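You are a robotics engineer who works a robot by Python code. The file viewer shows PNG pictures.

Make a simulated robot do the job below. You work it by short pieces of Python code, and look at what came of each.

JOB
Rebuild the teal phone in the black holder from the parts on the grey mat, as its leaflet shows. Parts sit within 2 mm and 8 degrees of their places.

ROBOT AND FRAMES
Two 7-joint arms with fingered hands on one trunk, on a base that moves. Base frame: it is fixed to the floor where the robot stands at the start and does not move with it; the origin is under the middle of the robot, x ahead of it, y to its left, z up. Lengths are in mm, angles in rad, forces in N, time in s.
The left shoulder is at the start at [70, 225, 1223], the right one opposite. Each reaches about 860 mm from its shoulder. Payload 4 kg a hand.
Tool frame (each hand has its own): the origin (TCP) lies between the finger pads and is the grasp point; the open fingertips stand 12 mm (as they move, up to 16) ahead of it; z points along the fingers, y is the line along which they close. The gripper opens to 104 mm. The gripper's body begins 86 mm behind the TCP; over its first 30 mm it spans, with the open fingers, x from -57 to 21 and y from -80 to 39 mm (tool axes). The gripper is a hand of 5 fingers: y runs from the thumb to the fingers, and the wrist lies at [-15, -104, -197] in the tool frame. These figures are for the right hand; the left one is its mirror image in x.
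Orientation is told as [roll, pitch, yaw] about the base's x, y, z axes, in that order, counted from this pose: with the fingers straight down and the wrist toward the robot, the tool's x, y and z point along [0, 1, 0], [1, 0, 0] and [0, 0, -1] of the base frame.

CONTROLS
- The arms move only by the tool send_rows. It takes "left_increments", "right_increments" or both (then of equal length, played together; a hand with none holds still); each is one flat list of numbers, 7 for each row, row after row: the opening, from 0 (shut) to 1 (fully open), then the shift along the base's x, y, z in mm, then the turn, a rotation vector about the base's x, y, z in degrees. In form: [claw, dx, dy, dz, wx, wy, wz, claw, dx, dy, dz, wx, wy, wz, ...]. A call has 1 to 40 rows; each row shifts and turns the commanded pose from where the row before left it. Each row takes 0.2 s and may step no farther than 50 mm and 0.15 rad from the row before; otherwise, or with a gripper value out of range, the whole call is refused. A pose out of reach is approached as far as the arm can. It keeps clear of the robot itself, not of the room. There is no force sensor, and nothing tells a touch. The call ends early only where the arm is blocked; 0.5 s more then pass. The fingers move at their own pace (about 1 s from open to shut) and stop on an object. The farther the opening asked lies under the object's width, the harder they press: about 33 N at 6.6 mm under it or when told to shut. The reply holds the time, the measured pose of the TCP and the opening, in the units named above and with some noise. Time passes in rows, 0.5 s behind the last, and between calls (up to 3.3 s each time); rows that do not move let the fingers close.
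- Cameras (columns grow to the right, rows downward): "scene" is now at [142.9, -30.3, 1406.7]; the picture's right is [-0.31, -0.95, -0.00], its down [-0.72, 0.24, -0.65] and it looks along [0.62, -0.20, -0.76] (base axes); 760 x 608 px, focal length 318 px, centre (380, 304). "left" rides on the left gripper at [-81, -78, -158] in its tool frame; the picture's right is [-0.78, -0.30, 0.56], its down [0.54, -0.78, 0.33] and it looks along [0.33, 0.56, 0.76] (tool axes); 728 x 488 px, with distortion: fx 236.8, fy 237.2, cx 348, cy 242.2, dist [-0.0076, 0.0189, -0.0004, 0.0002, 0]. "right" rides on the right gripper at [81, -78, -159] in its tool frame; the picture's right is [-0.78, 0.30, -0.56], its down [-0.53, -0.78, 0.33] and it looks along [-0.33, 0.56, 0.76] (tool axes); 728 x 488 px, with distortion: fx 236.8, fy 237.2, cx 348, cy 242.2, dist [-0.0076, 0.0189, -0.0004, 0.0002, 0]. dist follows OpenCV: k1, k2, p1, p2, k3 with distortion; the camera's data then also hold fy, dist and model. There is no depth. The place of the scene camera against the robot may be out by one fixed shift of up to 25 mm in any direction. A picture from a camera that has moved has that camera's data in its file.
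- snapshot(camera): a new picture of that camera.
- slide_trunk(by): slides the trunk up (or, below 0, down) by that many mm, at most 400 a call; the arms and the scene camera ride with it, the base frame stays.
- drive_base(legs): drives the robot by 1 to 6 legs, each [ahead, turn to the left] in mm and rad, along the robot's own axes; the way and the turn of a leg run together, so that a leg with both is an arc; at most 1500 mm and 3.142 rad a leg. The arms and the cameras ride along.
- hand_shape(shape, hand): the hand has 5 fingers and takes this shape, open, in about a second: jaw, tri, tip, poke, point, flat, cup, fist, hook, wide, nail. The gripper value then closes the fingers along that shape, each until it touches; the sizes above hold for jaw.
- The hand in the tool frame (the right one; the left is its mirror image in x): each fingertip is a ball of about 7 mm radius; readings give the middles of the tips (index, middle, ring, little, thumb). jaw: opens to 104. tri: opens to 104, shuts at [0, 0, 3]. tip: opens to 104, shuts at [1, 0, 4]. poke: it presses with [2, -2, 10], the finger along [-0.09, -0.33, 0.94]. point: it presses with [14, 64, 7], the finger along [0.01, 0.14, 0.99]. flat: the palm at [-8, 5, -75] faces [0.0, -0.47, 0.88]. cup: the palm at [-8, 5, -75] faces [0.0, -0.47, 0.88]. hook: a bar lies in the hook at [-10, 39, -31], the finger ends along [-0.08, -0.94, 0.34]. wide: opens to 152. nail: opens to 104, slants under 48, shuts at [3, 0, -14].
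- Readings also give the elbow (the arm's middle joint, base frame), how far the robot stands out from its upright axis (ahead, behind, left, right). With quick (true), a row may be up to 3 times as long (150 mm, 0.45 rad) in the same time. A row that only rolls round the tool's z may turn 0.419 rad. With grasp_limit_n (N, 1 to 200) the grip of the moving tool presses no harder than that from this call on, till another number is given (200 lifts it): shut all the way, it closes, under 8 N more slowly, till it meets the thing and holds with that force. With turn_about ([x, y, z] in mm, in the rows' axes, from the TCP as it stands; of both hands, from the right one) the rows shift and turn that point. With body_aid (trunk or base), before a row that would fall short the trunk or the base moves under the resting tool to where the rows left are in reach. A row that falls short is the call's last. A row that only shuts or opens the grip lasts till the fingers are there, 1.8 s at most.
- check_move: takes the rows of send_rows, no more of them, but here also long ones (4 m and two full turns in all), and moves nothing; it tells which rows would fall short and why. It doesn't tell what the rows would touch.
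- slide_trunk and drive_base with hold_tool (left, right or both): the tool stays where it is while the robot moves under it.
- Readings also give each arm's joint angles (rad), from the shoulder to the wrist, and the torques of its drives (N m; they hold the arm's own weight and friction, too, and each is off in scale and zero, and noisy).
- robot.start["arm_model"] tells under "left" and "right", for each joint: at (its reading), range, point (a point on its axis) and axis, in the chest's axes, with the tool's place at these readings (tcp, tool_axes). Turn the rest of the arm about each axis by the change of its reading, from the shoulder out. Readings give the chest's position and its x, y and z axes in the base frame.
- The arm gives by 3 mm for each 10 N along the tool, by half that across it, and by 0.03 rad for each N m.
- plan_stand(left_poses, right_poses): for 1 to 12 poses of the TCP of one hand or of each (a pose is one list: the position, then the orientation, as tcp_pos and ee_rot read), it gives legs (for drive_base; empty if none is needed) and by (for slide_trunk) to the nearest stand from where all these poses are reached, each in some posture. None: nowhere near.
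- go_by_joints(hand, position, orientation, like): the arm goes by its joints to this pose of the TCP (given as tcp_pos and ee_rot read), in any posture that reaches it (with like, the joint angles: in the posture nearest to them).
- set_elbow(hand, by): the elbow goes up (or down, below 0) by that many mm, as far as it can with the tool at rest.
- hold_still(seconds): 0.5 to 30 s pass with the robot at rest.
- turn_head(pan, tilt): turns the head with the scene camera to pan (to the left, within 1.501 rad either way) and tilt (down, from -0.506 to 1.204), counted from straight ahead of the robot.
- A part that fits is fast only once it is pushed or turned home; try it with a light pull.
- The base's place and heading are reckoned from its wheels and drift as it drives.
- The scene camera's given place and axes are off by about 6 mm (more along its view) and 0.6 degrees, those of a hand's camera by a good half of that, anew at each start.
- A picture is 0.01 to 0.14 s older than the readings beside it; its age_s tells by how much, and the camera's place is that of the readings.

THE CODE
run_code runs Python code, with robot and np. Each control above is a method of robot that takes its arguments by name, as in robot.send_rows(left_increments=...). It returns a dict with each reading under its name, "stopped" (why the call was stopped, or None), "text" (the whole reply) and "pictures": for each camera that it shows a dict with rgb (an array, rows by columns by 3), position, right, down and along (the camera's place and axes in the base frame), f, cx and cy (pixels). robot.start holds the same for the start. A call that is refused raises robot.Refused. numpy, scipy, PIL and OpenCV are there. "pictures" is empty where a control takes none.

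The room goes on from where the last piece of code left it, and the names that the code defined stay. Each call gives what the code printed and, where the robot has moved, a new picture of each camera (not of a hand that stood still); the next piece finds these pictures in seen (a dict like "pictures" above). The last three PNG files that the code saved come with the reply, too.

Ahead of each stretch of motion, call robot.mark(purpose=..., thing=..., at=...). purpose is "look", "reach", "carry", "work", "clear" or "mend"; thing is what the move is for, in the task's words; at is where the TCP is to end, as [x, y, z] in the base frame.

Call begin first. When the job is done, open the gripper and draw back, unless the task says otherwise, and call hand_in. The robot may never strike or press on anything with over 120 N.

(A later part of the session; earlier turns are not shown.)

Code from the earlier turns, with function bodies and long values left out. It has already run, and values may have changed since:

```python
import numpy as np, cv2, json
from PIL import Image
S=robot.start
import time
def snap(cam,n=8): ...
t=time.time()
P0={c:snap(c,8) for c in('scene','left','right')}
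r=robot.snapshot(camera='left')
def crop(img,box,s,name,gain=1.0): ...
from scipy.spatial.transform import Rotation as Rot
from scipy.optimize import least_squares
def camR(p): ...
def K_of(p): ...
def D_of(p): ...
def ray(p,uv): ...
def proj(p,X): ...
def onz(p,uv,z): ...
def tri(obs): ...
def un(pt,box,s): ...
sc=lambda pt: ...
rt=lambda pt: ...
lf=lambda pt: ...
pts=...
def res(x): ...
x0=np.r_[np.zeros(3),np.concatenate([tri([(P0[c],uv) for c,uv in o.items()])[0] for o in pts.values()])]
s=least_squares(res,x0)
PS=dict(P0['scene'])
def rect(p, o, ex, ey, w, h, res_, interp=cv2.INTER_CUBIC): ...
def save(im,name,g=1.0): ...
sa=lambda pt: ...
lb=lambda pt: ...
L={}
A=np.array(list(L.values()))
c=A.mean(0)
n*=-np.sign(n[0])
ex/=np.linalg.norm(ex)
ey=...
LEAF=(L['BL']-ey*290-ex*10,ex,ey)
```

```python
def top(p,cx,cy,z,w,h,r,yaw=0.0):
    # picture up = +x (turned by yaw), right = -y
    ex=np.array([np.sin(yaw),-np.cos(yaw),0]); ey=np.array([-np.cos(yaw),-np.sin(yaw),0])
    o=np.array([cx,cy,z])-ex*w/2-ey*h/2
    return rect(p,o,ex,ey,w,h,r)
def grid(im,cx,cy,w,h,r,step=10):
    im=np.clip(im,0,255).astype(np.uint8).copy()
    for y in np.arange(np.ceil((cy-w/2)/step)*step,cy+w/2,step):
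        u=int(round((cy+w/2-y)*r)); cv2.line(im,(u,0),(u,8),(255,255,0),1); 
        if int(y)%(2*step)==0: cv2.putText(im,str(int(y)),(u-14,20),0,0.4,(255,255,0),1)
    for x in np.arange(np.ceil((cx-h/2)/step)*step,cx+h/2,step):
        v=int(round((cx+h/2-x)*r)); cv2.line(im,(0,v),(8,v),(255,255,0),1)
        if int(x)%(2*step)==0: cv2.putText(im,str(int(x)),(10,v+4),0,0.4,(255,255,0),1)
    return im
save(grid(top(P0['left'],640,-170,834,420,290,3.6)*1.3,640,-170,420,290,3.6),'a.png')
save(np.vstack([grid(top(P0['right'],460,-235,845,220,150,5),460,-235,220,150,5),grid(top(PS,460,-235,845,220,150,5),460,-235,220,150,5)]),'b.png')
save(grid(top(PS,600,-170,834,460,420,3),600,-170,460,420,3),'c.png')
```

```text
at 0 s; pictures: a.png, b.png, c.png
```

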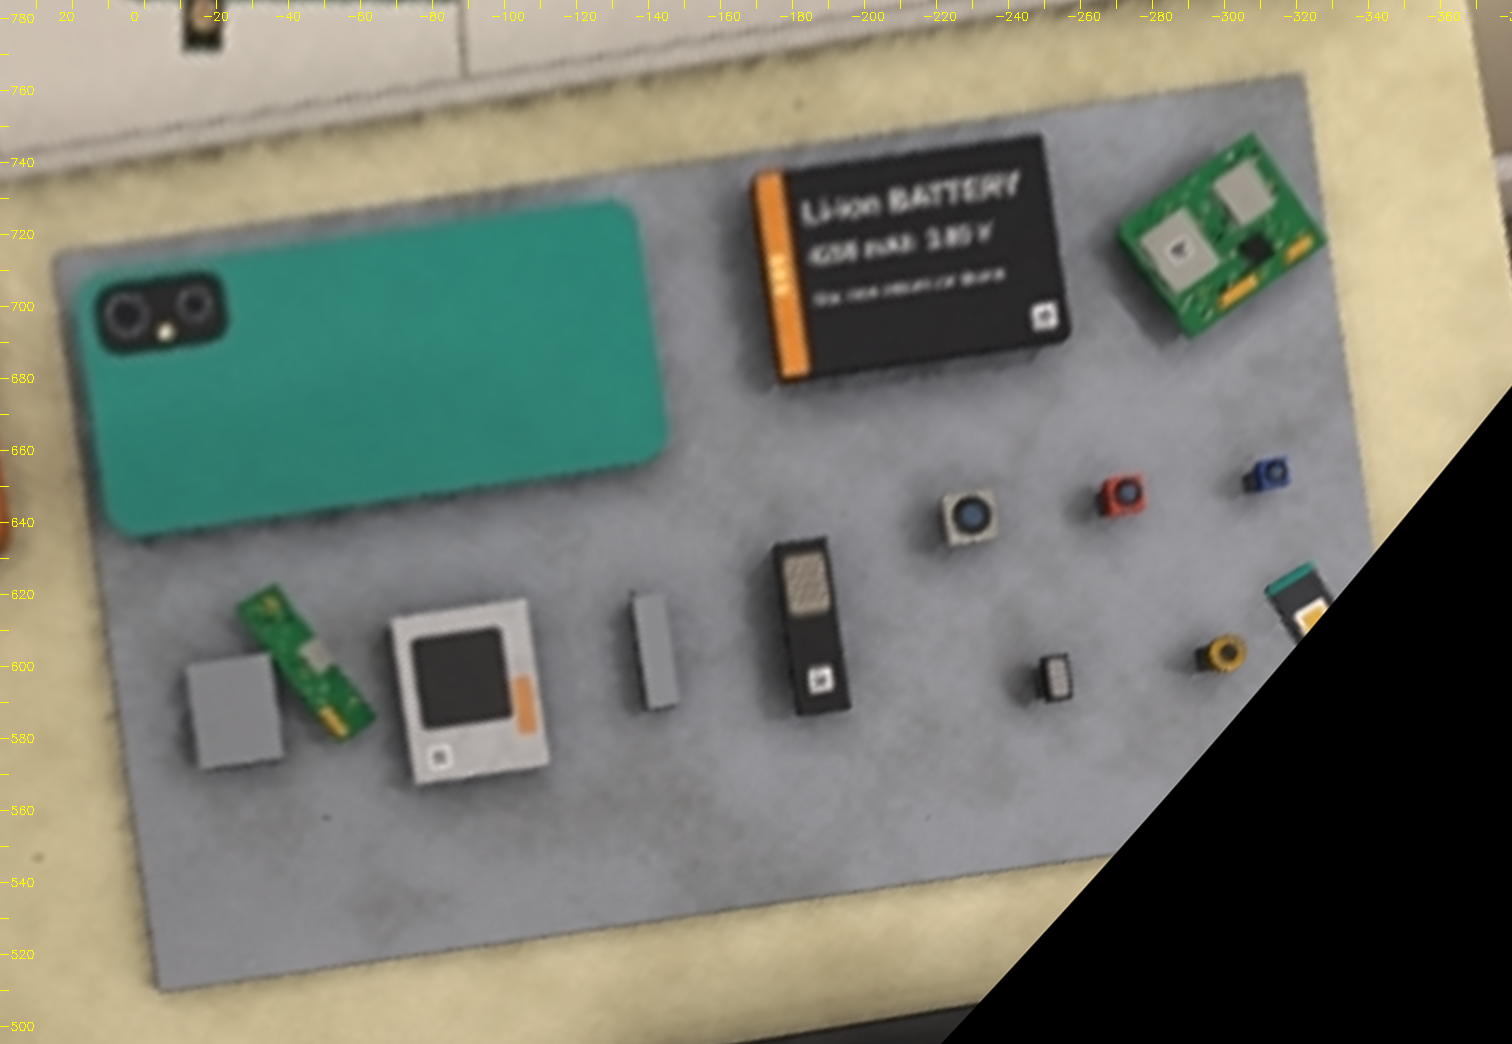

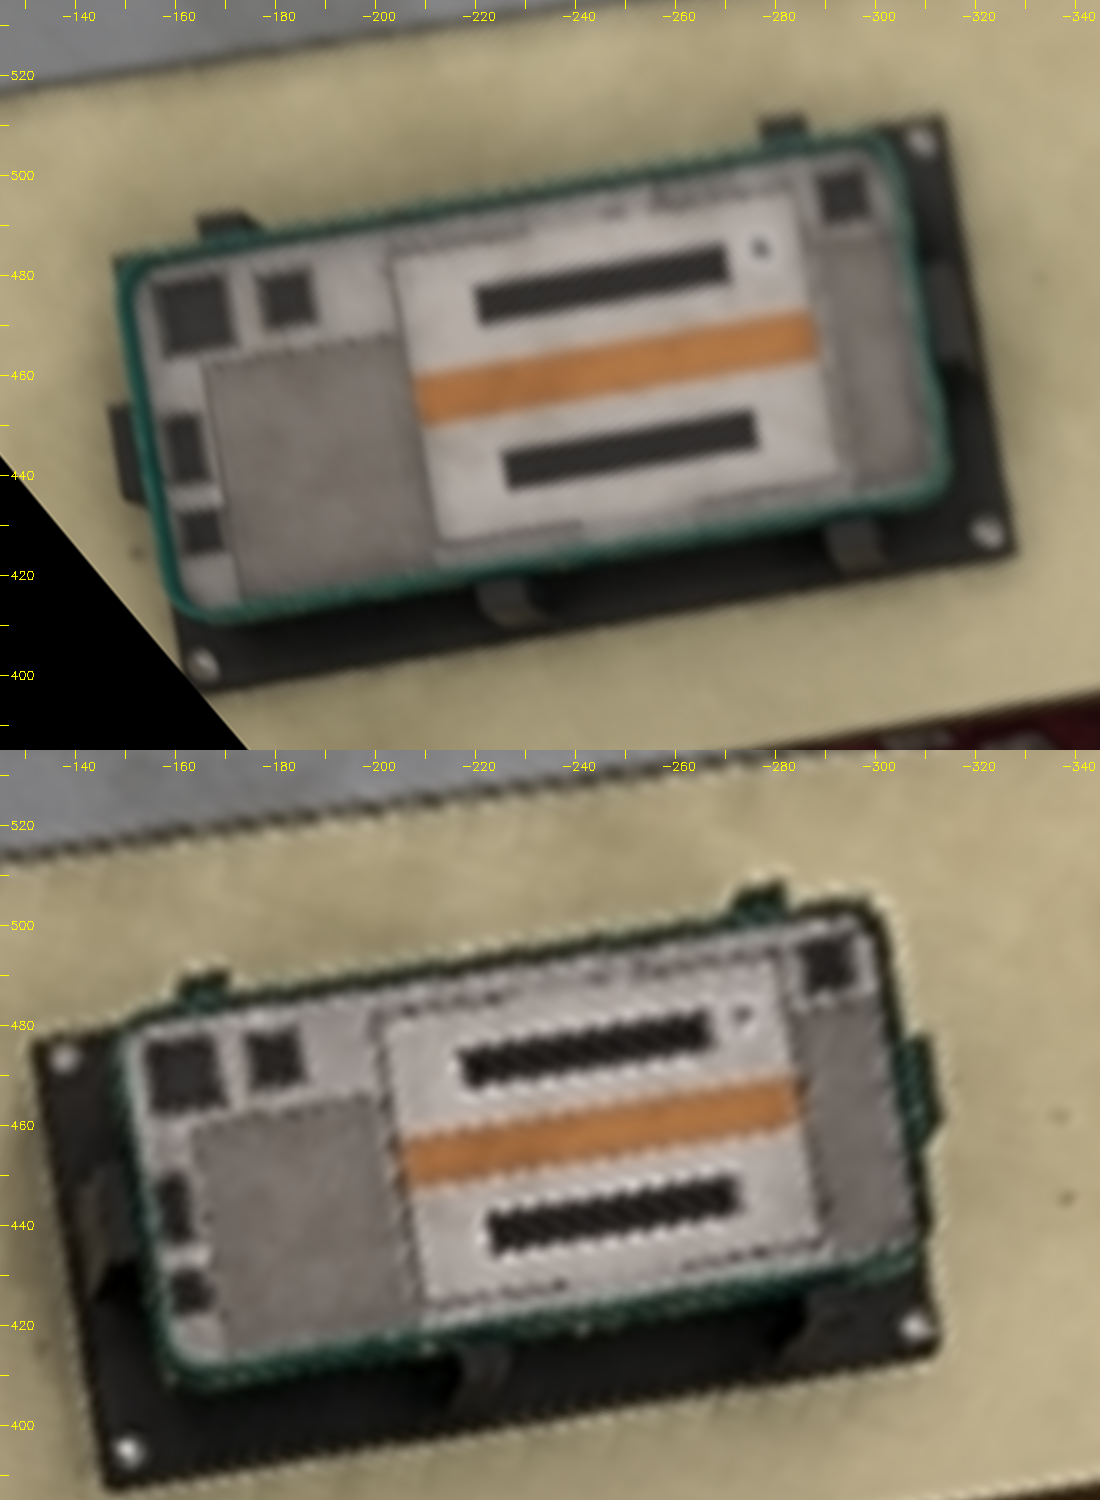

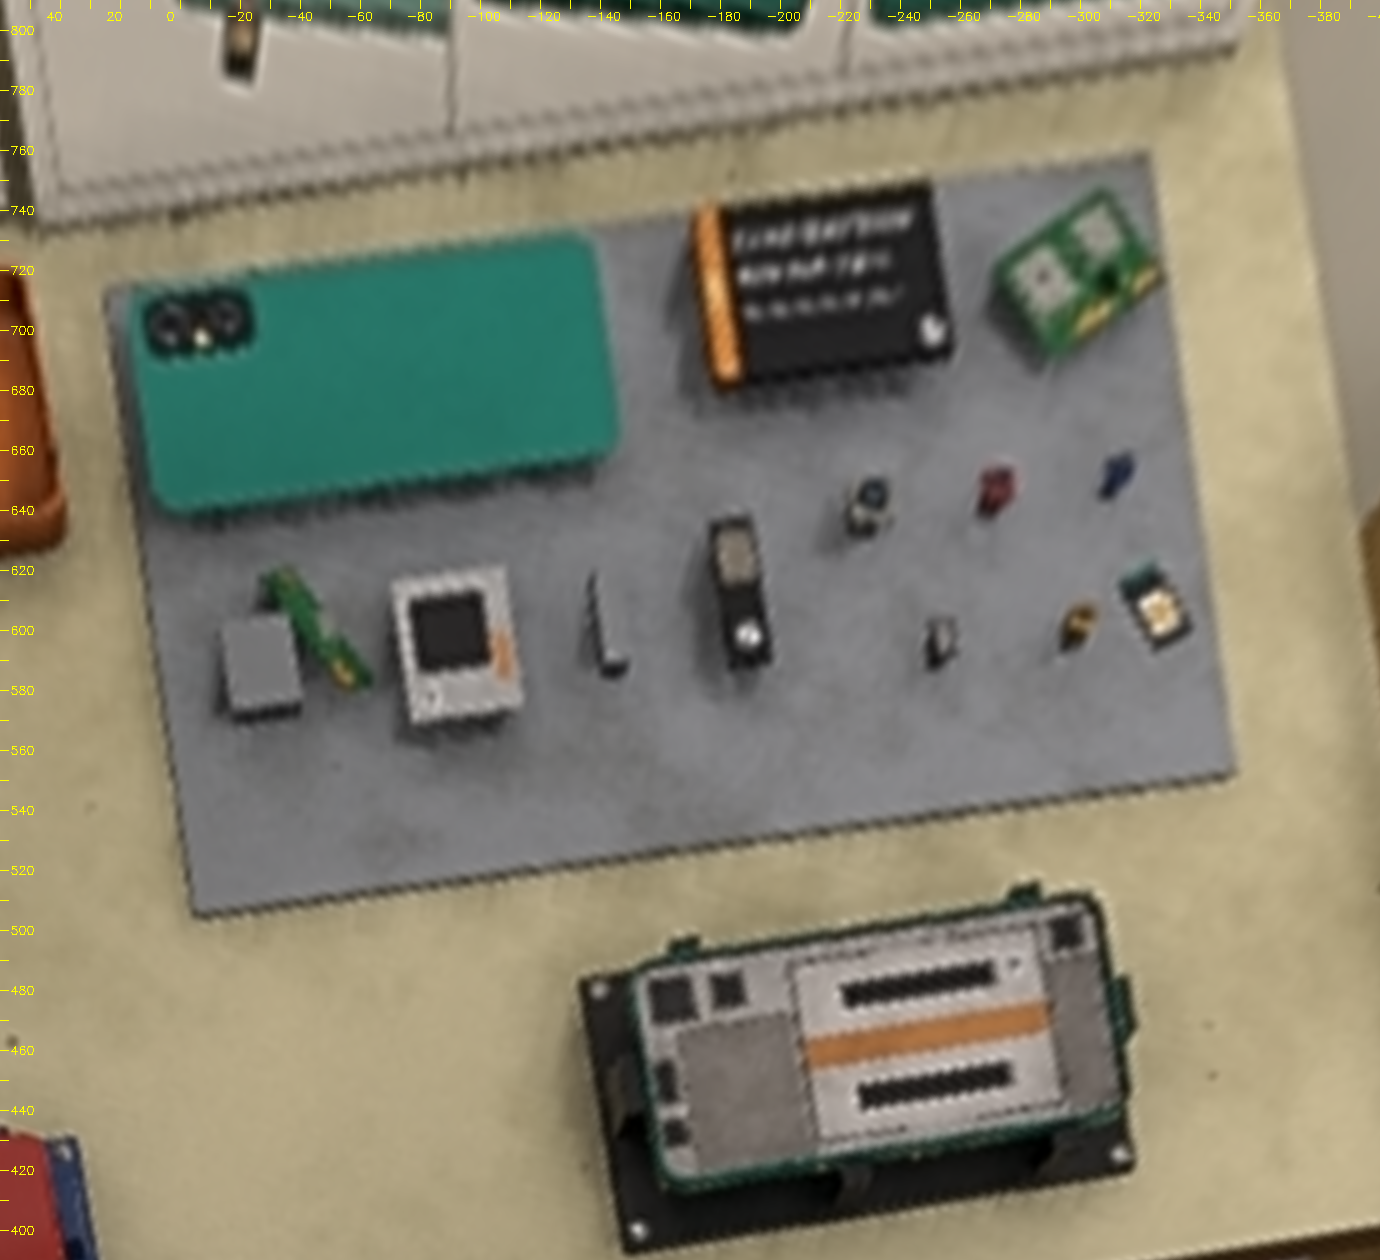

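```python
R0=np.array([[0,1,0],[1,0,0],[0,0,-1.]]).T
def Rtool(rpy): return Rot.from_euler('xyz',rpy).as_matrix()@R0
def rpy_of(R): return Rot.from_matrix(R@R0.T).as_euler('xyz')
AM=S['arm_model']; CH=np.array(S['chest position'])
def fk(h,q,chest=None):
    m=AM[h]; R=np.eye(3); t=np.zeros(3); P=[]
    for i in range(7):
        p=np.array(m['point'][i]); a=np.array(m['axis'][i]); a=a/np.linalg.norm(a)
        P.append(R@p+t)
        Ri=Rot.from_rotvec(a*(q[i]-m['at'][i])).as_matrix()
        t=t+R@(p-Ri@p); R=R@Ri
    c=CH if chest is None else chest
    return R@np.array(m['tcp'])+t+c, R@np.array(m['tool_axes']).T, np.array(P)+c
def ik(h,pos,R,q0,w=3.0,chest=None):
    lo,hi=np.array(AM[h]['range']).T
    def f(q):
        p,Rq,_=fk(h,q,chest)
        return np.r_[p-pos,300*Rot.from_matrix(Rq@R.T).as_rotvec(),w*0.1*(q-q0)]
    s=least_squares(f,np.clip(q0,lo+.03,hi-.03),bounds=(lo+.02,hi-.02))
    return s.x,np.linalg.norm(s.fun[:6])
qR0=np.array(AM['right']['at']); qL0=np.array(AM['left']['at'])
PSI=np.radians(8.5)
for nm,pos,yaw in [('motor',(604,-302,825),8.5),('motor',(604,-302,825),98.5),('motor',(604,-302,825),-81.5),('blue',(654,-315,825),98.5),('main',(720,-299,825),-45),('main',(720,-299,825),45),('bat',(713,-213,830),8.5),('cover',(683,-66,830),8.5),('sub',(600,-45,820),35),('sub',(600,-45,820),125),('sub',(600,-45,820),-55),('pk',(440,-165,840),8.5),('pk',(440,-165,840),98.5),('pk',(440,-165,840),-81.5),('sim',(608,-325,820),-65),('simin',(400,-185,835),98.5)]:
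    q=qR0.copy()
    for a in np.linspace(0.2,1,5):
        q,e=ik('right',np.array([431,-432,1060])*(1-a)+a*np.array(pos),Rtool([0,0,np.radians(yaw)*a]),q)
    print(nm,yaw,q.round(2),round(e,1),fk('right',q)[2][3].round())
```

```text
motor 8.5 [-1.13  2.55  0.22  1.68  0.1  -0.23  2.31] 44.3 [ 328. -407. 1322.]
motor 98.5 [-1.13  2.55  0.21  1.4   0.17  0.77  0.89] 101.8 [ 328. -407. 1322.]
motor -81.5 [-1.13  2.55  0.47  1.71  1.36 -1.02  2.52] 108.8 [ 330. -403. 1325.]
blue 98.5 [-1.13  2.55  0.23  1.33  0.15  0.79  0.91] 132.6 [ 328. -407. 1322.]
main -45 [-1.13  2.55  0.44  1.56  1.13 -0.67  2.04] 137.9 [ 329. -403. 1324.]
main 45 [-1.13  2.55  0.27  1.4   0.47  0.28  1.42] 126.9 [ 328. -406. 1322.]
bat 8.5 [-1.13  2.55  0.45  1.6   0.84 -0.25  1.56] 126.4 [ 329. -403. 1324.]
cover 8.5 [-1.13  2.55  0.62  1.8   0.78 -0.43  1.66] 176.1 [ 330. -401. 1327.]
sub 35 [-1.13  2.55  0.58  1.9   0.57 -0.26  1.51] 147.7 [ 330. -401. 1326.]
sub 125 [-1.13  2.55  0.62  1.72 -0.33  0.64  1.14] 198.3 [ 330. -401. 1327.]
sub -55 [-1.13  2.55  0.73  1.98  1.13 -0.99  2.43] 217.3 [ 330. -399. 1328.]
pk 8.5 [-1.13  2.55  0.38  2.25  0.25 -0.76  2.21] 40.5 [ 329. -404. 1324.]
pk 98.5 [-1.13  2.55  0.35  1.87  0.05  0.42  1.06] 34.9 [ 329. -405. 1323.]
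pk -81.5 [-1.13  2.55  0.65  2.16  1.33 -1.25  2.91] 115.6 [ 330. -400. 1327.]
sim -65 [-1.13  2.55  0.4   1.71  1.19 -0.88  2.38] 90.7 [ 329. -404. 1324.]
simin 98.5 [-1.13  2.55  0.26  1.93  0.21  0.38  0.86] 18.6 [ 328. -406. 1322.]
at 0 s; pictures: none, as the robot has not moved
```

```python
rng=np.random.default_rng(0)
def ik_el(h,pos,R,q0,elbow_pref,chest=None):
    lo,hi=np.array(AM[h]['range']).T; mid=(lo+hi)/2; half=(hi-lo)/2
    def f(q):
        p,Rq,P=fk(h,q,chest)
        return np.r_[p-pos,300*Rot.from_matrix(Rq@R.T).as_rotvec(),0.004*(P[3]-elbow_pref),1.5*((q-mid)/half)**4]
    s=least_squares(f,np.clip(q0,lo+.03,hi-.03),bounds=(lo+.02,hi-.02))
    return s.x,np.linalg.norm(s.fun[:6])
poses=[('motor',(604,-302,825),8.5),('motor',(604,-302,825),98.5),('motor',(604,-302,825),-81.5),('blue',(654,-315,825),98.5),('main',(720,-299,825),-45),('main',(720,-299,825),45),('bat',(713,-213,830),8.5),('cover',(683,-66,830),8.5),('sub',(600,-45,820),35),('sub',(600,-45,820),125),('sub',(600,-45,820),-55),('pk',(440,-165,840),8.5),('pk',(440,-165,840),98.5),('pk',(440,-165,840),-81.5),('pkm',(497,-293,840),8.5),('sim',(608,-325,820),-65),('sim',(608,-325,820),115),('simin',(400,-185,835),98.5),('simin',(400,-185,835),-81.5)]
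qn=np.array([0.8,0.6,-0.9,1.4,0.5,-1.2,0.9])
for nm,pos,yaw in poses:
    best=None
    q,e=ik_el('right',np.array(pos),Rtool([0,0,np.radians(yaw)]),qn,np.array([250,-450,1100]))
    print(nm,yaw,q.round(2),round(e,1),fk('right',q)[2][3].round())
r=robot.check_move(right_increments=[0.2,604-431.5,-302+432.3,860-1059.8,0,0,8.5]); print(r['text'])
```

```text
motor 8.5 [ 0.87  0.93 -1.18  1.53  0.83 -0.8   0.58] 0.0 [ 238. -478. 1091.]
motor 98.5 [ 1.11  0.55 -1.14  0.58  1.85 -1.48 -1.83] 0.0 [ 334. -382. 1100.]
motor -81.5 [ 1.22  0.56 -1.63  1.25  0.83 -1.64  2.23] 0.0 [ 343. -383. 1123.]
blue 98.5 [ 1.23  0.34 -1.15  0.13  1.82 -1.52 -2.05] 26.0 [ 371. -319. 1124.]
main -45 [ 1.12  0.41 -1.28  0.85  0.55 -1.19  1.39] 0.0 [ 351. -340. 1092.]
main 45 [ 1.15  0.34 -0.81  0.26  1.5  -1.01 -1.18] 0.1 [ 364. -323. 1106.]
bat 8.5 [ 1.07  0.51 -1.24  1.03  0.88 -0.81  0.47] 0.0 [ 334. -369. 1085.]
cover 8.5 [ 1.09  0.3  -1.35  1.13  0.66 -0.95  0.83] 0.0 [ 356. -304. 1077.]
sub 35 [ 1.01  0.47 -1.37  1.43  0.82 -0.85  0.45] 0.0 [ 330. -356. 1065.]
sub 125 [ 1.22 -0.1  -1.17  0.14  1.69 -1.55 -2.04] 2.6 [ 379. -174. 1116.]
sub -55 [ 1.19  0.07 -1.64  1.12  0.7  -1.65  2.11] 0.0 [ 376. -227. 1098.]
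pk 8.5 [ 0.86  0.95 -1.45  2.19  0.35 -1.19  1.27] 0.0 [ 230. -482. 1089.]
pk 98.5 [ 0.87  0.9  -1.21  1.74  1.7  -1.09 -1.1 ] 0.0 [ 243. -472. 1087.]
pk -81.5 [ 1.36  0.44 -1.91  1.84  1.11 -1.85  2.92] 0.0 [ 368. -350. 1151.]
pkm 8.5 [ 0.73  1.17 -1.18  1.97  0.63 -0.85  0.88] 0.0 [ 172. -522. 1120.]
sim -65 [ 1.11  0.68 -1.48  1.36  0.64 -1.52  1.95] 0.0 [ 312. -416. 1104.]
sim 115 [ 1.21  0.35 -1.18  0.13  1.76 -1.67 -2.3 ] 13.1 [ 369. -320. 1119.]
simin 98.5 [ 0.8   1.02 -1.21  1.87  1.69 -1.03 -1.11] 0.0 [ 211. -496. 1096.]
simin -81.5 [ 1.28  0.54 -1.88  1.99  1.03 -1.91  2.98] 0.0 [ 349. -378. 1131.]
right hand would fall short: row 1 (row 1: joint 1, 2 at its end (1 is at the shoulder); short by 8.0 mm and 0.0 rad; another posture of the arm reaches the last pose; with body_aid the robot looks for a place from which the rows are in reach)
right fingertips at the last pose, as now bent (base frame): [[660.0, -287.0, 856.0], [664.0, -304.0, 855.0], [666.0, -321.0, 859.0], [667.0, -336.0, 878.0], [545.0, -311.0, 857.0]]
at 0 s; pictures: scene
```

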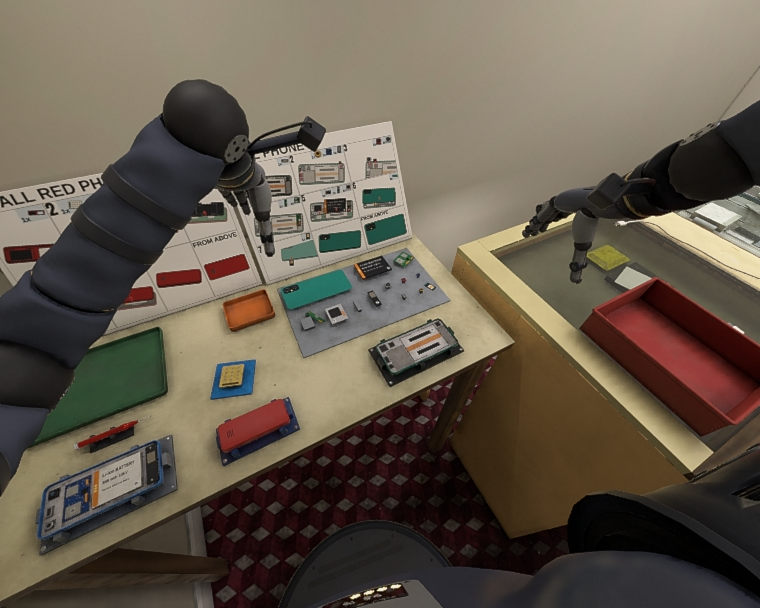

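```python
HS=np.array([[0,0,0,15],[-27,8,0,15],[-42,10,-12,12],[-15,35,-45,45],[0,-35,-45,30],[-18,-20,-100,58],[-15,-70,-150,45],[-15,-104,-197,50],[87,-88,-172,32],[40,-90,-175,25]],float)
def spheres(h,pos,R,elbow=None):
    H=HS.copy()
    if h=='left': H[:,0]*=-1
    C=np.c_[H[:,:3]@R.T+pos,H[:,3]]
    if elbow is not None:
        w=C[7,:3]; C=np.vstack([C]+[np.r_[w+(elbow-w)*a,52] for a in(.25,.5,.75,1)])
    return C
ops=[((604,-302,825),8.5),((654,-315,825),8.5),((598,-255,825),8.5),((643,-230,825),8.5),((720,-299,825),-45),((713,-213,830),8.5),((612,-185,825),8.5),((429,-165,840),8.5),((472,-164,840),8.5),((440,-165,840),98.5),((497,-293,840),8.5),((400,-185,835),98.5)]
ops2=[((683,-66,830),8.5),((600,-45,820),35),((593,-90,825),8.5)]
def vol(ops):
    out=[]
    for pos,yaw in ops:
        R=Rtool([0,0,np.radians(yaw)]); q,e=ik_el('right',np.array(pos),R,qn,np.array([250,-450,1100]))
        for dz in(0,40): out.append(spheres('right',np.array(pos)+[0,0,dz],R,fk('right',q)[2][3]))
    return np.vstack(out)
V1=vol(ops); V2=vol(ops2)
MOUNT={}
for h in('left','right'):
    Rt=Rtool(S[h+'_ee_rot']); p=S['pictures'][h]
    MOUNT[h]=(np.array([-81,-78,-158.]) if h=='left' else np.array([81,-78,-159.]),Rt.T@camR(p))
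def camat(h,pos,R):
    p=dict(S['pictures'][h]); p['position']=np.array(pos)+R@MOUNT[h][0]; M=R@MOUNT[h][1]
    p['right'],p['down'],p['along']=M.T; return p
TG=np.array([[425,-160,845],[480,-155,845],[500,-300,845],[440,-310,845],[604,-302,833],[654,-315,833],[643,-230,833],[405,-185,840]],float)
# hand mask of the left camera: keep targets right of / above the fingers
def score(x,V,verbose=False,TG=TG):
    pos=x[:3]; R=Rot.from_rotvec(x[3:6]).as_matrix()@R0
    p=camat('left',pos,R); uv=proj(p,TG); Z=(TG-p['position'])@p['along']
    C=spheres('left',pos,R)
    w=C[7,:3]; sh=np.array([70,225,1222.])
    d=np.linalg.norm(C[:,None,:3]-V[None,:,:3],axis=2)-C[:,None,3]-V[None,:,3]
    pen=np.maximum(0,20-d.min())+np.maximum(0,870-(C[:,2]-C[:,3]).min())+np.maximum(0,(C[:,0]+C[:,3]).max()-700)+np.maximum(0,np.linalg.norm(w-sh)-590)
    pen+=np.maximum(0,uv[:,0]-705).sum()+np.maximum(0,20-uv[:,1]).sum()+np.maximum(0,uv[:,1]-470).sum()+np.maximum(0,np.minimum(400-uv[:,0],uv[:,1]-170)).sum()+np.maximum(0,40-Z).sum()*5+np.maximum(0,30-uv[:,0]).sum()
    v=TG-p['position']; dist=np.linalg.norm(v,axis=1); el=np.degrees(np.arcsin(-v[:,2]/dist))
    pen+=np.maximum(0,el[:4].mean()-38)*3+np.maximum(0,26-el[:4].mean())*3
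    fa=R@np.array([0,.6,.8]); pen+=np.maximum(0,np.degrees(np.arccos(fa@(w-sh)/np.linalg.norm(w-sh)))-70)
    c=Z[:4].mean()*.6+Z[4:].mean()*.25+pen*3
    if verbose: print('cam',p['position'].round(),'tcp',pos.round(),'rpy',rpy_of(R).round(2),'Z',Z.round(),'el',el.round(),'uv',uv.round().tolist(),'clear',d.min().round(),'pen',round(pen,1))
    return c
from scipy.optimize import minimize
for V in (V1,np.vstack([V1,V2])):
    sols=[]
    for i in range(25):
        x=np.r_[rng.uniform([300,-100,880],[650,150,1050]),rng.normal(0,.9,3)]
        s=minimize(score,x,args=(V,),method='Powell',options=dict(maxfev=2500)); sols.append((s.fun,s.x))
    sols.sort(key=lambda a:a[0])
    for f,x in sols[:5]:
        print(round(f),end=' '); score(x,V,True)
        q,e=ik_el('left',x[:3],Rot.from_rotvec(x[3:]).as_matrix()@R0,qL0,np.array([300,400,1100])); print('     ik',q.round(2),round(e,1),fk('left',q)[2][3].round())
    print()
```

```text
207 cam [ 330.  -12. 1008.] tcp [494. -45. 910.] rpy [-0.93 -0.52  0.3 ] Z [166. 216. 256. 202. 357. 405. 383. 153.] el [43. 38. 26. 27. 24. 22. 25. 42.] uv [[517.0, 426.0], [464.0, 359.0], [579.0, 344.0], [678.0, 405.0], [504.0, 297.0], [489.0, 280.0], [447.0, 282.0], [580.0, 469.0]] clear 20.0 pen 0.0
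     ik [ 0.62  0.53 -1.46  1.95 -0.81 -0.99  2.36] 0.0 [243. 375. 984.]
208 cam [325. -19. 979.] tcp [496. -52. 893.] rpy [-0.57 -0.69 -0.09] Z [161. 211. 262. 208. 363. 412. 384. 149.] el [38. 33. 22. 23. 20. 18. 21. 37.] uv [[546.0, 336.0], [475.0, 302.0], [569.0, 248.0], [667.0, 262.0], [490.0, 239.0], [472.0, 232.0], [434.0, 248.0], [615.0, 348.0]] clear 20.0 pen 0.0
     ik [ 0.76  0.56 -1.58  1.92 -0.76 -0.88  2.1 ] 0.0 [ 270.  382. 1011.]
209 cam [ 361.    2. 1035.] tcp [499. -25. 902.] rpy [-0.87 -0.3   0.31] Z [176. 221. 255. 206. 348. 391. 372. 165.] el [48. 44. 30. 31. 27. 25. 29. 45.] uv [[528.0, 427.0], [481.0, 354.0], [600.0, 341.0], [694.0, 414.0], [526.0, 281.0], [513.0, 260.0], [468.0, 261.0], [582.0, 470.0]] clear 34.0 pen 0.0
     ik [ 0.67  0.58 -1.41  2.02 -0.45 -1.02  2.25] 0.0 [251. 388. 999.]
221 cam [ 300.  -23. 1032.] tcp [457. -22. 919.] rpy [-0.66 -0.51  0.22] Z [195. 245. 264. 210. 363. 409. 398. 179.] el [45. 40. 29. 30. 26. 23. 26. 45.] uv [[530.0, 362.0], [484.0, 315.0], [606.0, 286.0], [705.0, 329.0], [530.0, 252.0], [516.0, 237.0], [470.0, 246.0], [585.0, 387.0]] clear 20.0 pen 0.0
     ik [ 0.72  0.56 -1.58  2.16 -0.58 -1.29  2.07] 0.0 [ 262.  383. 1005.]
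241 cam [ 262.   40. 1052.] tcp [ 441.  -20. 1097.] rpy [ 1.21 -0.34 -1.53] Z [187. 231. 317. 271. 404. 452. 403. 181.] el [39. 35. 27. 28. 24. 23. 25. 39.] uv [[682.0, 80.0], [621.0, 148.0], [551.0, 85.0], [578.0, 20.0], [528.0, 147.0], [515.0, 164.0], [532.0, 195.0], [705.0, 23.0]] clear 25.0 pen 0.0
     ik [ 0.93  0.6  -1.36  2.49 -0.24 -1.13  0.12] 2.9 [ 300.  394. 1056.]

230 cam [ 539.   78. 1084.] tcp [589.  60. 898.] rpy [-0.43  0.14 -0.49] Z [224. 244. 283. 262. 333. 355. 332. 226.] el [42. 45. 32. 31. 33. 32. 38. 40.] uv [[650.0, 240.0], [578.0, 212.0], [623.0, 117.0], [705.0, 129.0], [525.0, 98.0], [495.0, 81.0], [469.0, 118.0], [688.0, 235.0]] clear 20.0 pen 0.0
     ik [ 1.07  0.56 -1.21  1.41  1.37 -0.97  0.38] 0.0 [ 328.  385. 1091.]
232 cam [ 514.   88. 1077.] tcp [591.  64. 901.] rpy [-0.34  0.01 -0.6 ] Z [215. 241. 289. 262. 350. 378. 350. 216.] el [41. 43. 31. 30. 31. 30. 35. 39.] uv [[663.0, 197.0], [576.0, 184.0], [601.0, 92.0], [689.0, 86.0], [501.0, 94.0], [470.0, 86.0], [451.0, 121.0], [705.0, 187.0]] clear 20.0 pen 0.0
     ik [ 1.05  0.6  -1.21  1.47  1.34 -0.89  0.23] 0.0 [ 320.  395. 1088.]
246 cam [ 319.   87. 1010.] tcp [493.  53. 932.] rpy [-0.3  -0.73 -0.36] Z [203. 253. 309. 256. 410. 460. 428. 192.] el [32. 30. 21. 22. 20. 19. 21. 31.] uv [[637.0, 262.0], [553.0, 256.0], [608.0, 198.0], [705.0, 187.0], [524.0, 209.0], [502.0, 207.0], [476.0, 228.0], [703.0, 257.0]] clear 20.0 pen 0.0
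     ik [ 0.8   0.92 -1.5   2.13 -0.68 -0.64  1.91] 0.0 [ 226.  475. 1073.]
249 cam [ 296.   67. 1078.] tcp [468.  80. 989.] rpy [ 0.21 -0.46 -0.63] Z [221. 272. 301. 246. 403. 450. 433. 206.] el [42. 39. 29. 30. 27. 25. 28. 41.] uv [[634.0, 152.0], [556.0, 167.0], [600.0, 73.0], [705.0, 20.0], [517.0, 113.0], [493.0, 118.0], [475.0, 153.0], [696.0, 123.0]] clear 20.0 pen 0.0
     ik [ 0.95  0.9  -1.36  2.42  0.1  -1.12  1.01] 0.0 [ 253.  471. 1098.]
250 cam [ 601.   72. 1107.] tcp [598.  72. 914.] rpy [-0.48  0.43 -0.38] Z [261. 268. 287. 280. 312. 320. 310. 266.] el [42. 46. 34. 32. 36. 35. 42. 40.] uv [[618.0, 268.0], [572.0, 233.0], [648.0, 141.0], [705.0, 170.0], [566.0, 91.0], [544.0, 61.0], [504.0, 105.0], [645.0, 268.0]] clear 36.0 pen 3.3
     ik [ 1.19  0.45 -1.24  1.17  1.5  -1.22  0.47] 0.0 [ 356.  352. 1115.]
at 0 s; pictures: none, as the robot has not moved
```

```python
def xo(pos,rpy): return np.r_[pos,Rot.from_euler('xyz',rpy).as_rotvec()]
for st in [xo((591,0,901),(-.34,0,-.6)),xo((570,-20,890),(-.43,0,-.49)),xo((560,-20,890),(-.6,-.1,-.4)),xo((600,-20,890),(-.3,-.1,-.8))]:
    s=minimize(lambda x:score(x,V1)+0.3*max(0,540-x[0]),st,method='Nelder-Mead',options=dict(maxfev=4000,initial_simplex=np.vstack([st,st+np.diag([15,15,15,.1,.1,.1])])))
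    x=s.x; print(round(s.fun),end=' '); score(x,V1,True)
    q,e=ik_el('left',x[:3],Rot.from_rotvec(x[3:]).as_matrix()@R0,qL0,np.array([300,400,1100])); print('     ik',q.round(2),round(e,1),fk('left',q)[2][3].round())
# right hand's pass over the phone
for pos in [(500,-290,900),(490,-270,890),(480,-280,880)]:
    p=camat('right',pos,Rtool([0,0,PSI])); print(pos,proj(p,TG).round().tolist(),((TG-p['position'])@p['along']).round())
```

```text
209 cam [ 479.   44. 1052.] tcp [581.  23. 889.] rpy [-0.16 -0.06 -0.76] Z [181. 212. 262. 229. 333. 365. 336. 180.] el [45. 46. 31. 30. 31. 29. 34. 41.] uv [[652.0, 150.0], [549.0, 158.0], [558.0, 53.0], [657.0, 20.0], [456.0, 83.0], [425.0, 83.0], [411.0, 123.0], [705.0, 126.0]] clear 94.0 pen 0.0
     ik [ 1.07  0.53 -1.29  1.53  1.15 -0.83  0.23] 0.0 [ 331.  376. 1086.]
211 cam [ 467.   43. 1051.] tcp [576. -14. 902.] rpy [-0.75 -0.22 -0.09] Z [172. 208. 270. 232. 350. 389. 353. 170.] el [45. 46. 31. 30. 30. 28. 34. 42.] uv [[628.0, 443.0], [539.0, 364.0], [608.0, 297.0], [701.0, 347.0], [518.0, 247.0], [496.0, 226.0], [462.0, 242.0], [691.0, 470.0]] clear 90.0 pen 0.0
     ik [ 0.93  0.63 -1.38  1.71  0.3  -0.46  1.66] 0.0 [ 296.  403. 1059.]
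203 cam [ 380.  -12. 1018.] tcp [524. -32. 889.] rpy [-0.31 -0.42 -0.33] Z [158. 202. 247. 200. 340. 383. 358. 149.] el [48. 45. 29. 30. 27. 24. 28. 46.] uv [[602.0, 292.0], [510.0, 261.0], [588.0, 173.0], [704.0, 172.0], [493.0, 172.0], [469.0, 165.0], [435.0, 193.0], [677.0, 292.0]] clear 20.0 pen 0.0
     ik [ 0.95  0.58 -1.52  1.91 -0.02 -0.79  1.54] 0.0 [ 304.  390. 1057.]
205 cam [ 492.   27. 1040.] tcp [603. -12. 886.] rpy [-0.08 -0.12 -0.94] Z [168. 199. 264. 232. 335. 370. 332. 169.] el [44. 47. 31. 30. 31. 29. 35. 41.] uv [[657.0, 134.0], [545.0, 159.0], [521.0, 61.0], [608.0, 20.0], [428.0, 103.0], [397.0, 108.0], [392.0, 147.0], [705.0, 102.0]] clear 59.0 pen 0.0
     ik [ 1.1   0.42 -1.31  1.37  1.28 -0.78 -0.08] 0.0 [ 348.  341. 1086.]
(500, -290, 900) [[105.0, 275.0], [172.0, 217.0], [322.0, 303.0], [297.0, 369.0], [356.0, 237.0], [376.0, 220.0], [329.0, 182.0], [113.0, 325.0]] [156. 188. 236. 202. 308. 341. 313. 154.]
(490, -270, 890) [[148.0, 278.0], [206.0, 221.0], [346.0, 304.0], [326.0, 370.0], [375.0, 240.0], [393.0, 222.0], [347.0, 185.0], [156.0, 327.0]] [159. 191. 239. 206. 311. 344. 317. 157.]
(480, -280, 880) [[147.0, 254.0], [205.0, 200.0], [348.0, 289.0], [328.0, 353.0], [377.0, 227.0], [395.0, 210.0], [349.0, 171.0], [155.0, 303.0]] [155. 187. 235. 202. 307. 340. 312. 153.]
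at 0 s; pictures: none, as the robot has not moved
```

```python
print('cabinet corner',tri([(PS,np.array([459,248.])),(P0['right'],np.array([332,192.]))]))
print('bin corner',tri([(PS,np.array([595,309.])),(P0['right'],np.array([349,386.]))]),tri([(PS,np.array([656,279.])),(P0['right'],np.array([451,403.]))]))
tgt=np.array([505,-290,925.])
q1,e=ik_el('right',tgt,Rtool([0,0,PSI]),qn,np.array([230,-470,1080])); print(q1.round(2),e)
for a in np.linspace(0,1,11):
    p,R,P=fk('right',qR0*(1-a)+q1*a); print(p.round(),rpy_of(R).round(2),P[3].round())
LP=np.array([590,10,895.]); LR=np.array([-.2,-.06,-.72])
score(xo(LP,LR),V1,True); score(xo(LP,LR),V2,True)
rv=np.degrees(Rot.from_euler('xyz',LR).as_rotvec())
print(robot.check_move(left_increments=[0,*(LP-S['left_tcp_pos']),*rv])['text'])
```

```text
cabinet corner (array([ 681.02671629, -431.69881047,  871.44306948]), [array([-0.6, -1.8]), array([-1.2,  2.1])])
bin corner (array([ 380.98216161, -554.79737462,  922.62313862]), [array([0.1, 0. ]), array([-0.1, -0.1])]) (array([ 421.18813662, -774.71264326,  903.23086009]), [array([ 4.1, -2.3]), array([-5. , -2.2])])
[ 0.52  1.1  -0.65  2.07  0.81 -1.16  0.64] 0.0025460321433660154
[ 431. -432. 1059.] [-0. -0.  0.] [ 123. -415. 1488.]
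[ 447. -448. 1054.] [-0.01 -0.11 -0.03] [ 103. -452. 1460.]
[ 459. -461. 1045.] [-0.01 -0.19 -0.07] [  88. -485. 1426.]
[ 468. -469. 1032.] [-0.02 -0.24 -0.1 ] [  77. -512. 1387.]
[ 476. -470. 1015.] [-0.02 -0.26 -0.14] [  71. -533. 1344.]
[ 483. -462.  995.] [-0.02 -0.25 -0.16] [  72. -547. 1298.]
[ 490. -445.  974.] [-0.02 -0.22 -0.16] [  79. -554. 1252.]
[ 496. -418.  955.] [-0.02 -0.18 -0.13] [  93. -555. 1207.]
[ 501. -383.  939.] [-0.02 -0.12 -0.07] [ 112. -548. 1164.]
[ 504. -339.  929.] [-0.01 -0.06  0.02] [ 135. -534. 1125.]
[ 505. -290.  925.] [0.   0.   0.15] [ 163. -514. 1091.]
cam [ 492.   32. 1061.] tcp [590.  10. 895.] rpy [-0.2  -0.06 -0.72] Z [181. 211. 261. 229. 330. 362. 333. 180.] el [47. 49. 33. 32. 33. 31. 37. 43.] uv [[665.0, 187.0], [559.0, 185.0], [571.0, 77.0], [672.0, 53.0], [467.0, 98.0], [435.0, 95.0], [419.0, 135.0], [718.0, 166.0]] clear 84.0 pen 19.9
cam [ 492.   32. 1061.] tcp [590.  10. 895.] rpy [-0.2  -0.06 -0.72] Z [181. 211. 261. 229. 330. 362. 333. 180.] el [47. 49. 33. 32. 33. 31. 37. 43.] uv [[665.0, 187.0], [559.0, 185.0], [571.0, 77.0], [672.0, 53.0], [467.0, 98.0], [435.0, 95.0], [419.0, 135.0], [718.0, 166.0]] clear -38.0 pen 78.4
every row is in reach
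left fingertips at the last pose, as now bent (base frame): [[629.0, -33.0, 898.0], [641.0, -21.0, 893.0], [653.0, -9.0, 894.0], [662.0, 8.0, 909.0], [545.0, 49.0, 890.0]]
at 0 s; pictures: scene
```

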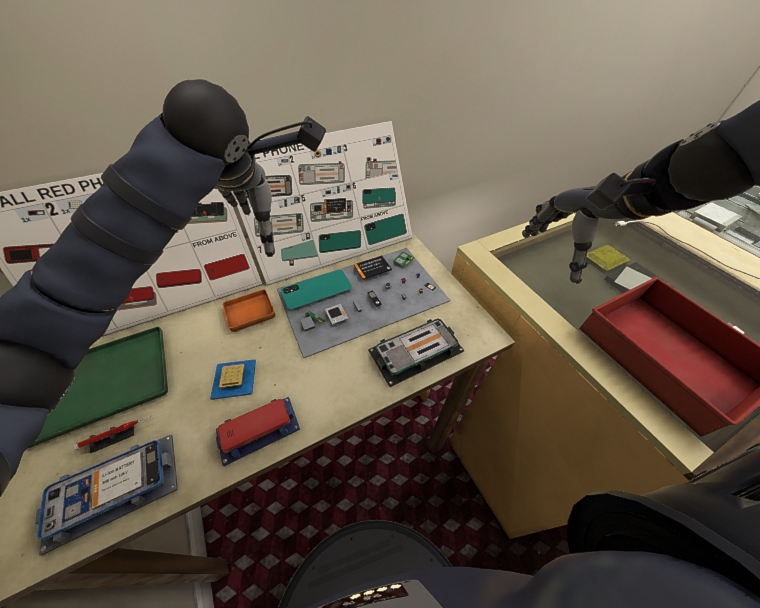

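```python
LOG=[]
def show(r,hs=('right',)):
    LOG.append({k:v for k,v in r.items() if k!='pictures'})
    print('t',r.get('time_s'),'stopped',r['stopped'])
    for h in hs:
        print(h,r[h+'_tcp_pos'],r[h+'_ee_rot'],'gap',r[h+'_finger_gap'],'tips',r[h+'_fingertips'],'q',r[h+'_joint angles'],'tq',r[h+'_joint torques'])
robot.mark(purpose='reach',thing='vibration motor (gold)',at=[505,-290,925])
r=robot.hand_shape(shape='nail',hand='right'); show(r)
r=robot.go_by_joints(hand='right',position=[505,-290,925],orientation=[0,0,float(PSI)],like=[float(v) for v in q1]); print(r['text']); show(r)
```

```text
t 0.9 stopped None
right [431.4, -432.3, 1059.8] [0.0, -0.001, -0.002] gap 103.0 tips [[1.8, 57.5, 2.8], [-8.5, -3.9, -42.2], [-24.7, -7.9, -50.2], [-36.0, -10.3, -55.0], [-0.5, -59.1, 2.0]] q [-0.133, 2.56, -0.536, 2.147, 0.344, 0.066, 2.03] tq [3.98, 9.18, 4.18, -5.21, 0.04, -0.38, 0.05]
time_s: 4.2
left_tcp_pos: [610.8, 3.6, 1072.9]
left_ee_rot: [0.001, 0.0, 0.0]
left_finger_gap: 103.6
left_shape: jaw
left_fingertips: [[-6.2, 57.8, 3.9], [10.8, 59.5, 3.9], [27.9, 59.7, -0.2], [43.6, 56.6, -18.8], [0.4, -59.9, 2.3]]
left_joint angles: [1.199, 0.14, -0.901, 1.552, 0.52, -1.791, 0.915]
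left_joint torques: [16.17, -0.11, 4.04, 2.22, -0.61, 0.69, 0.1]
left_elbow: [377.8, 253.9, 1114.9]
right_tcp_pos: [505.0, -289.6, 924.4]
right_ee_rot: [-0.002, 0.005, 0.15]
right_finger_gap: 103.9
right_shape: nail
right_fingertips: [[-0.3, 58.1, 1.9], [-8.9, -4.1, -47.2], [-25.2, -6.5, -55.3], [-36.5, -8.9, -62.7], [-0.2, -60.2, 2.1]]
right_joint angles: [0.525, 1.101, -0.653, 2.07, 0.808, -1.168, 0.641]
right_joint torques: [5.54, 7.41, 8.85, 4.28, -0.25, 0.32, -0.03]
right_elbow: [162.4, -515.4, 1092.0]
trunk travel left (down, up): [-718.0, 222.0]
robot x, y, heading: [2.0, -1.6, -0.003]
stands out: [687.0, 270.0, 327.0, 593.0]
chest position: [-0.0, 0.1, 1221.1]
chest axes: [[1.0, 0.0, -0.0001], [0.0, 1.0, 0.0001], [0.0001, -0.0001, 1.0]]
head pan, tilt: [-0.314, 0.866]
t 4.2 stopped None
right [505.0, -289.6, 924.4] [-0.002, 0.005, 0.15] gap 103.9 tips [[-0.3, 58.1, 1.9], [-8.9, -4.1, -47.2], [-25.2, -6.5, -55.3], [-36.5, -8.9, -62.7], [-0.2, -60.2, 2.1]] q [0.525, 1.101, -0.653, 2.07, 0.808, -1.168, 0.641] tq [5.54, 7.41, 8.85, 4.28, -0.25, 0.32, -0.03]
at 4 s; pictures: scene, right
```

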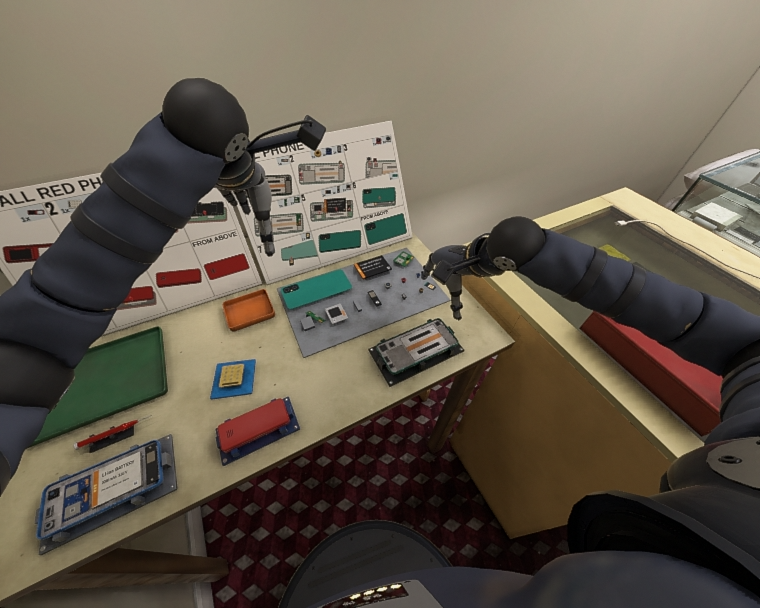

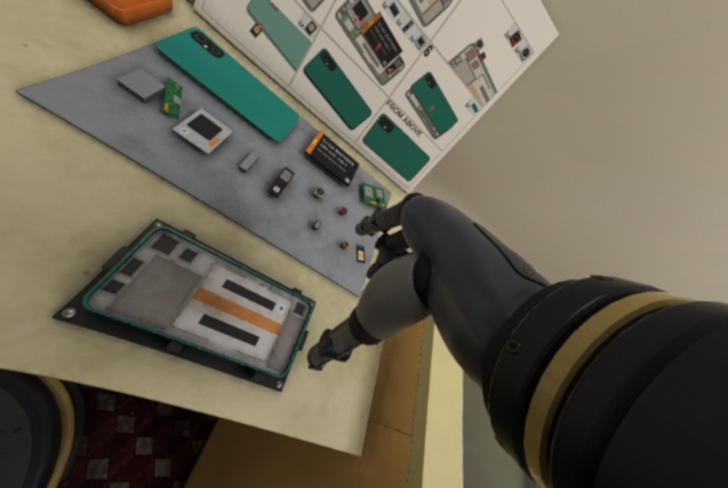

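```python
def snap(cam,n=8):
    ps=[robot.snapshot(camera=cam)['pictures'][cam] for i in range(n)]
    p=dict(ps[-1]); A=np.array([q['rgb'] for q in ps],np.float32)
    p['rgb']=A.mean(0)
    for k in('position','right','down','along'):
        p[k]=np.mean([np.array(q[k],float) for q in ps],0)
    p['possd']=np.std([q['position'] for q in ps],0); p['cam']=cam
    p['sd']=A.std(0).mean(); p['means']=A.mean((1,2,3))
    return p
for c in P0: P0[c]['cam']=c
VIEWS={'L0':P0['left'],'R0':P0['right'],'S0':P0['scene']}
VIEWS['R1']=p=snap('right',12); print(p['position'],p['possd'],p['sd'],p['means'].round(1))
print(seen['right']['position'],seen['right']['along'],p['along'])
def tcp_from(p):
    h=p['cam']; R=camR(p)@MOUNT[h][1].T
    return p['position']-R@MOUNT[h][0],R
for k in('R0','R1','L0'):
    t,R=tcp_from(VIEWS[k]); print(k,t.round(2),rpy_of(R).round(4))
crop(p['rgb'],(40,200,360,410),4.5,'a.png',1.5)
crop(p['rgb'],(250,110,430,290),7,'b.png',1.5)
save(rect(p,*LEAF,450,300,3.4),'c.png',1.3)
```

```text
[ 416.4 -220.5 1083.3] [5.68434189e-14 0.00000000e+00 2.27373675e-13] 5.3195434 [101.1 101.  103.  107.9  91.  106.5 104.7  94.7  97.1  95.3  92.6 101. ]
[ 416.4 -220.5 1083.3] [ 0.5987 -0.2497 -0.761 ] [ 0.5987 -0.2497 -0.761 ]
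R0 [ 432.7  -432.16 1058.58] [ 0.    -0.001 -0.002]
R1 [ 505.47 -289.24  924.34] [-0.0014  0.0009  0.1492]
L0 [ 612.      3.36 1074.88] [ 0.001  0.    -0.   ]
at 4 s; pictures: a.png, b.png, c.png
```

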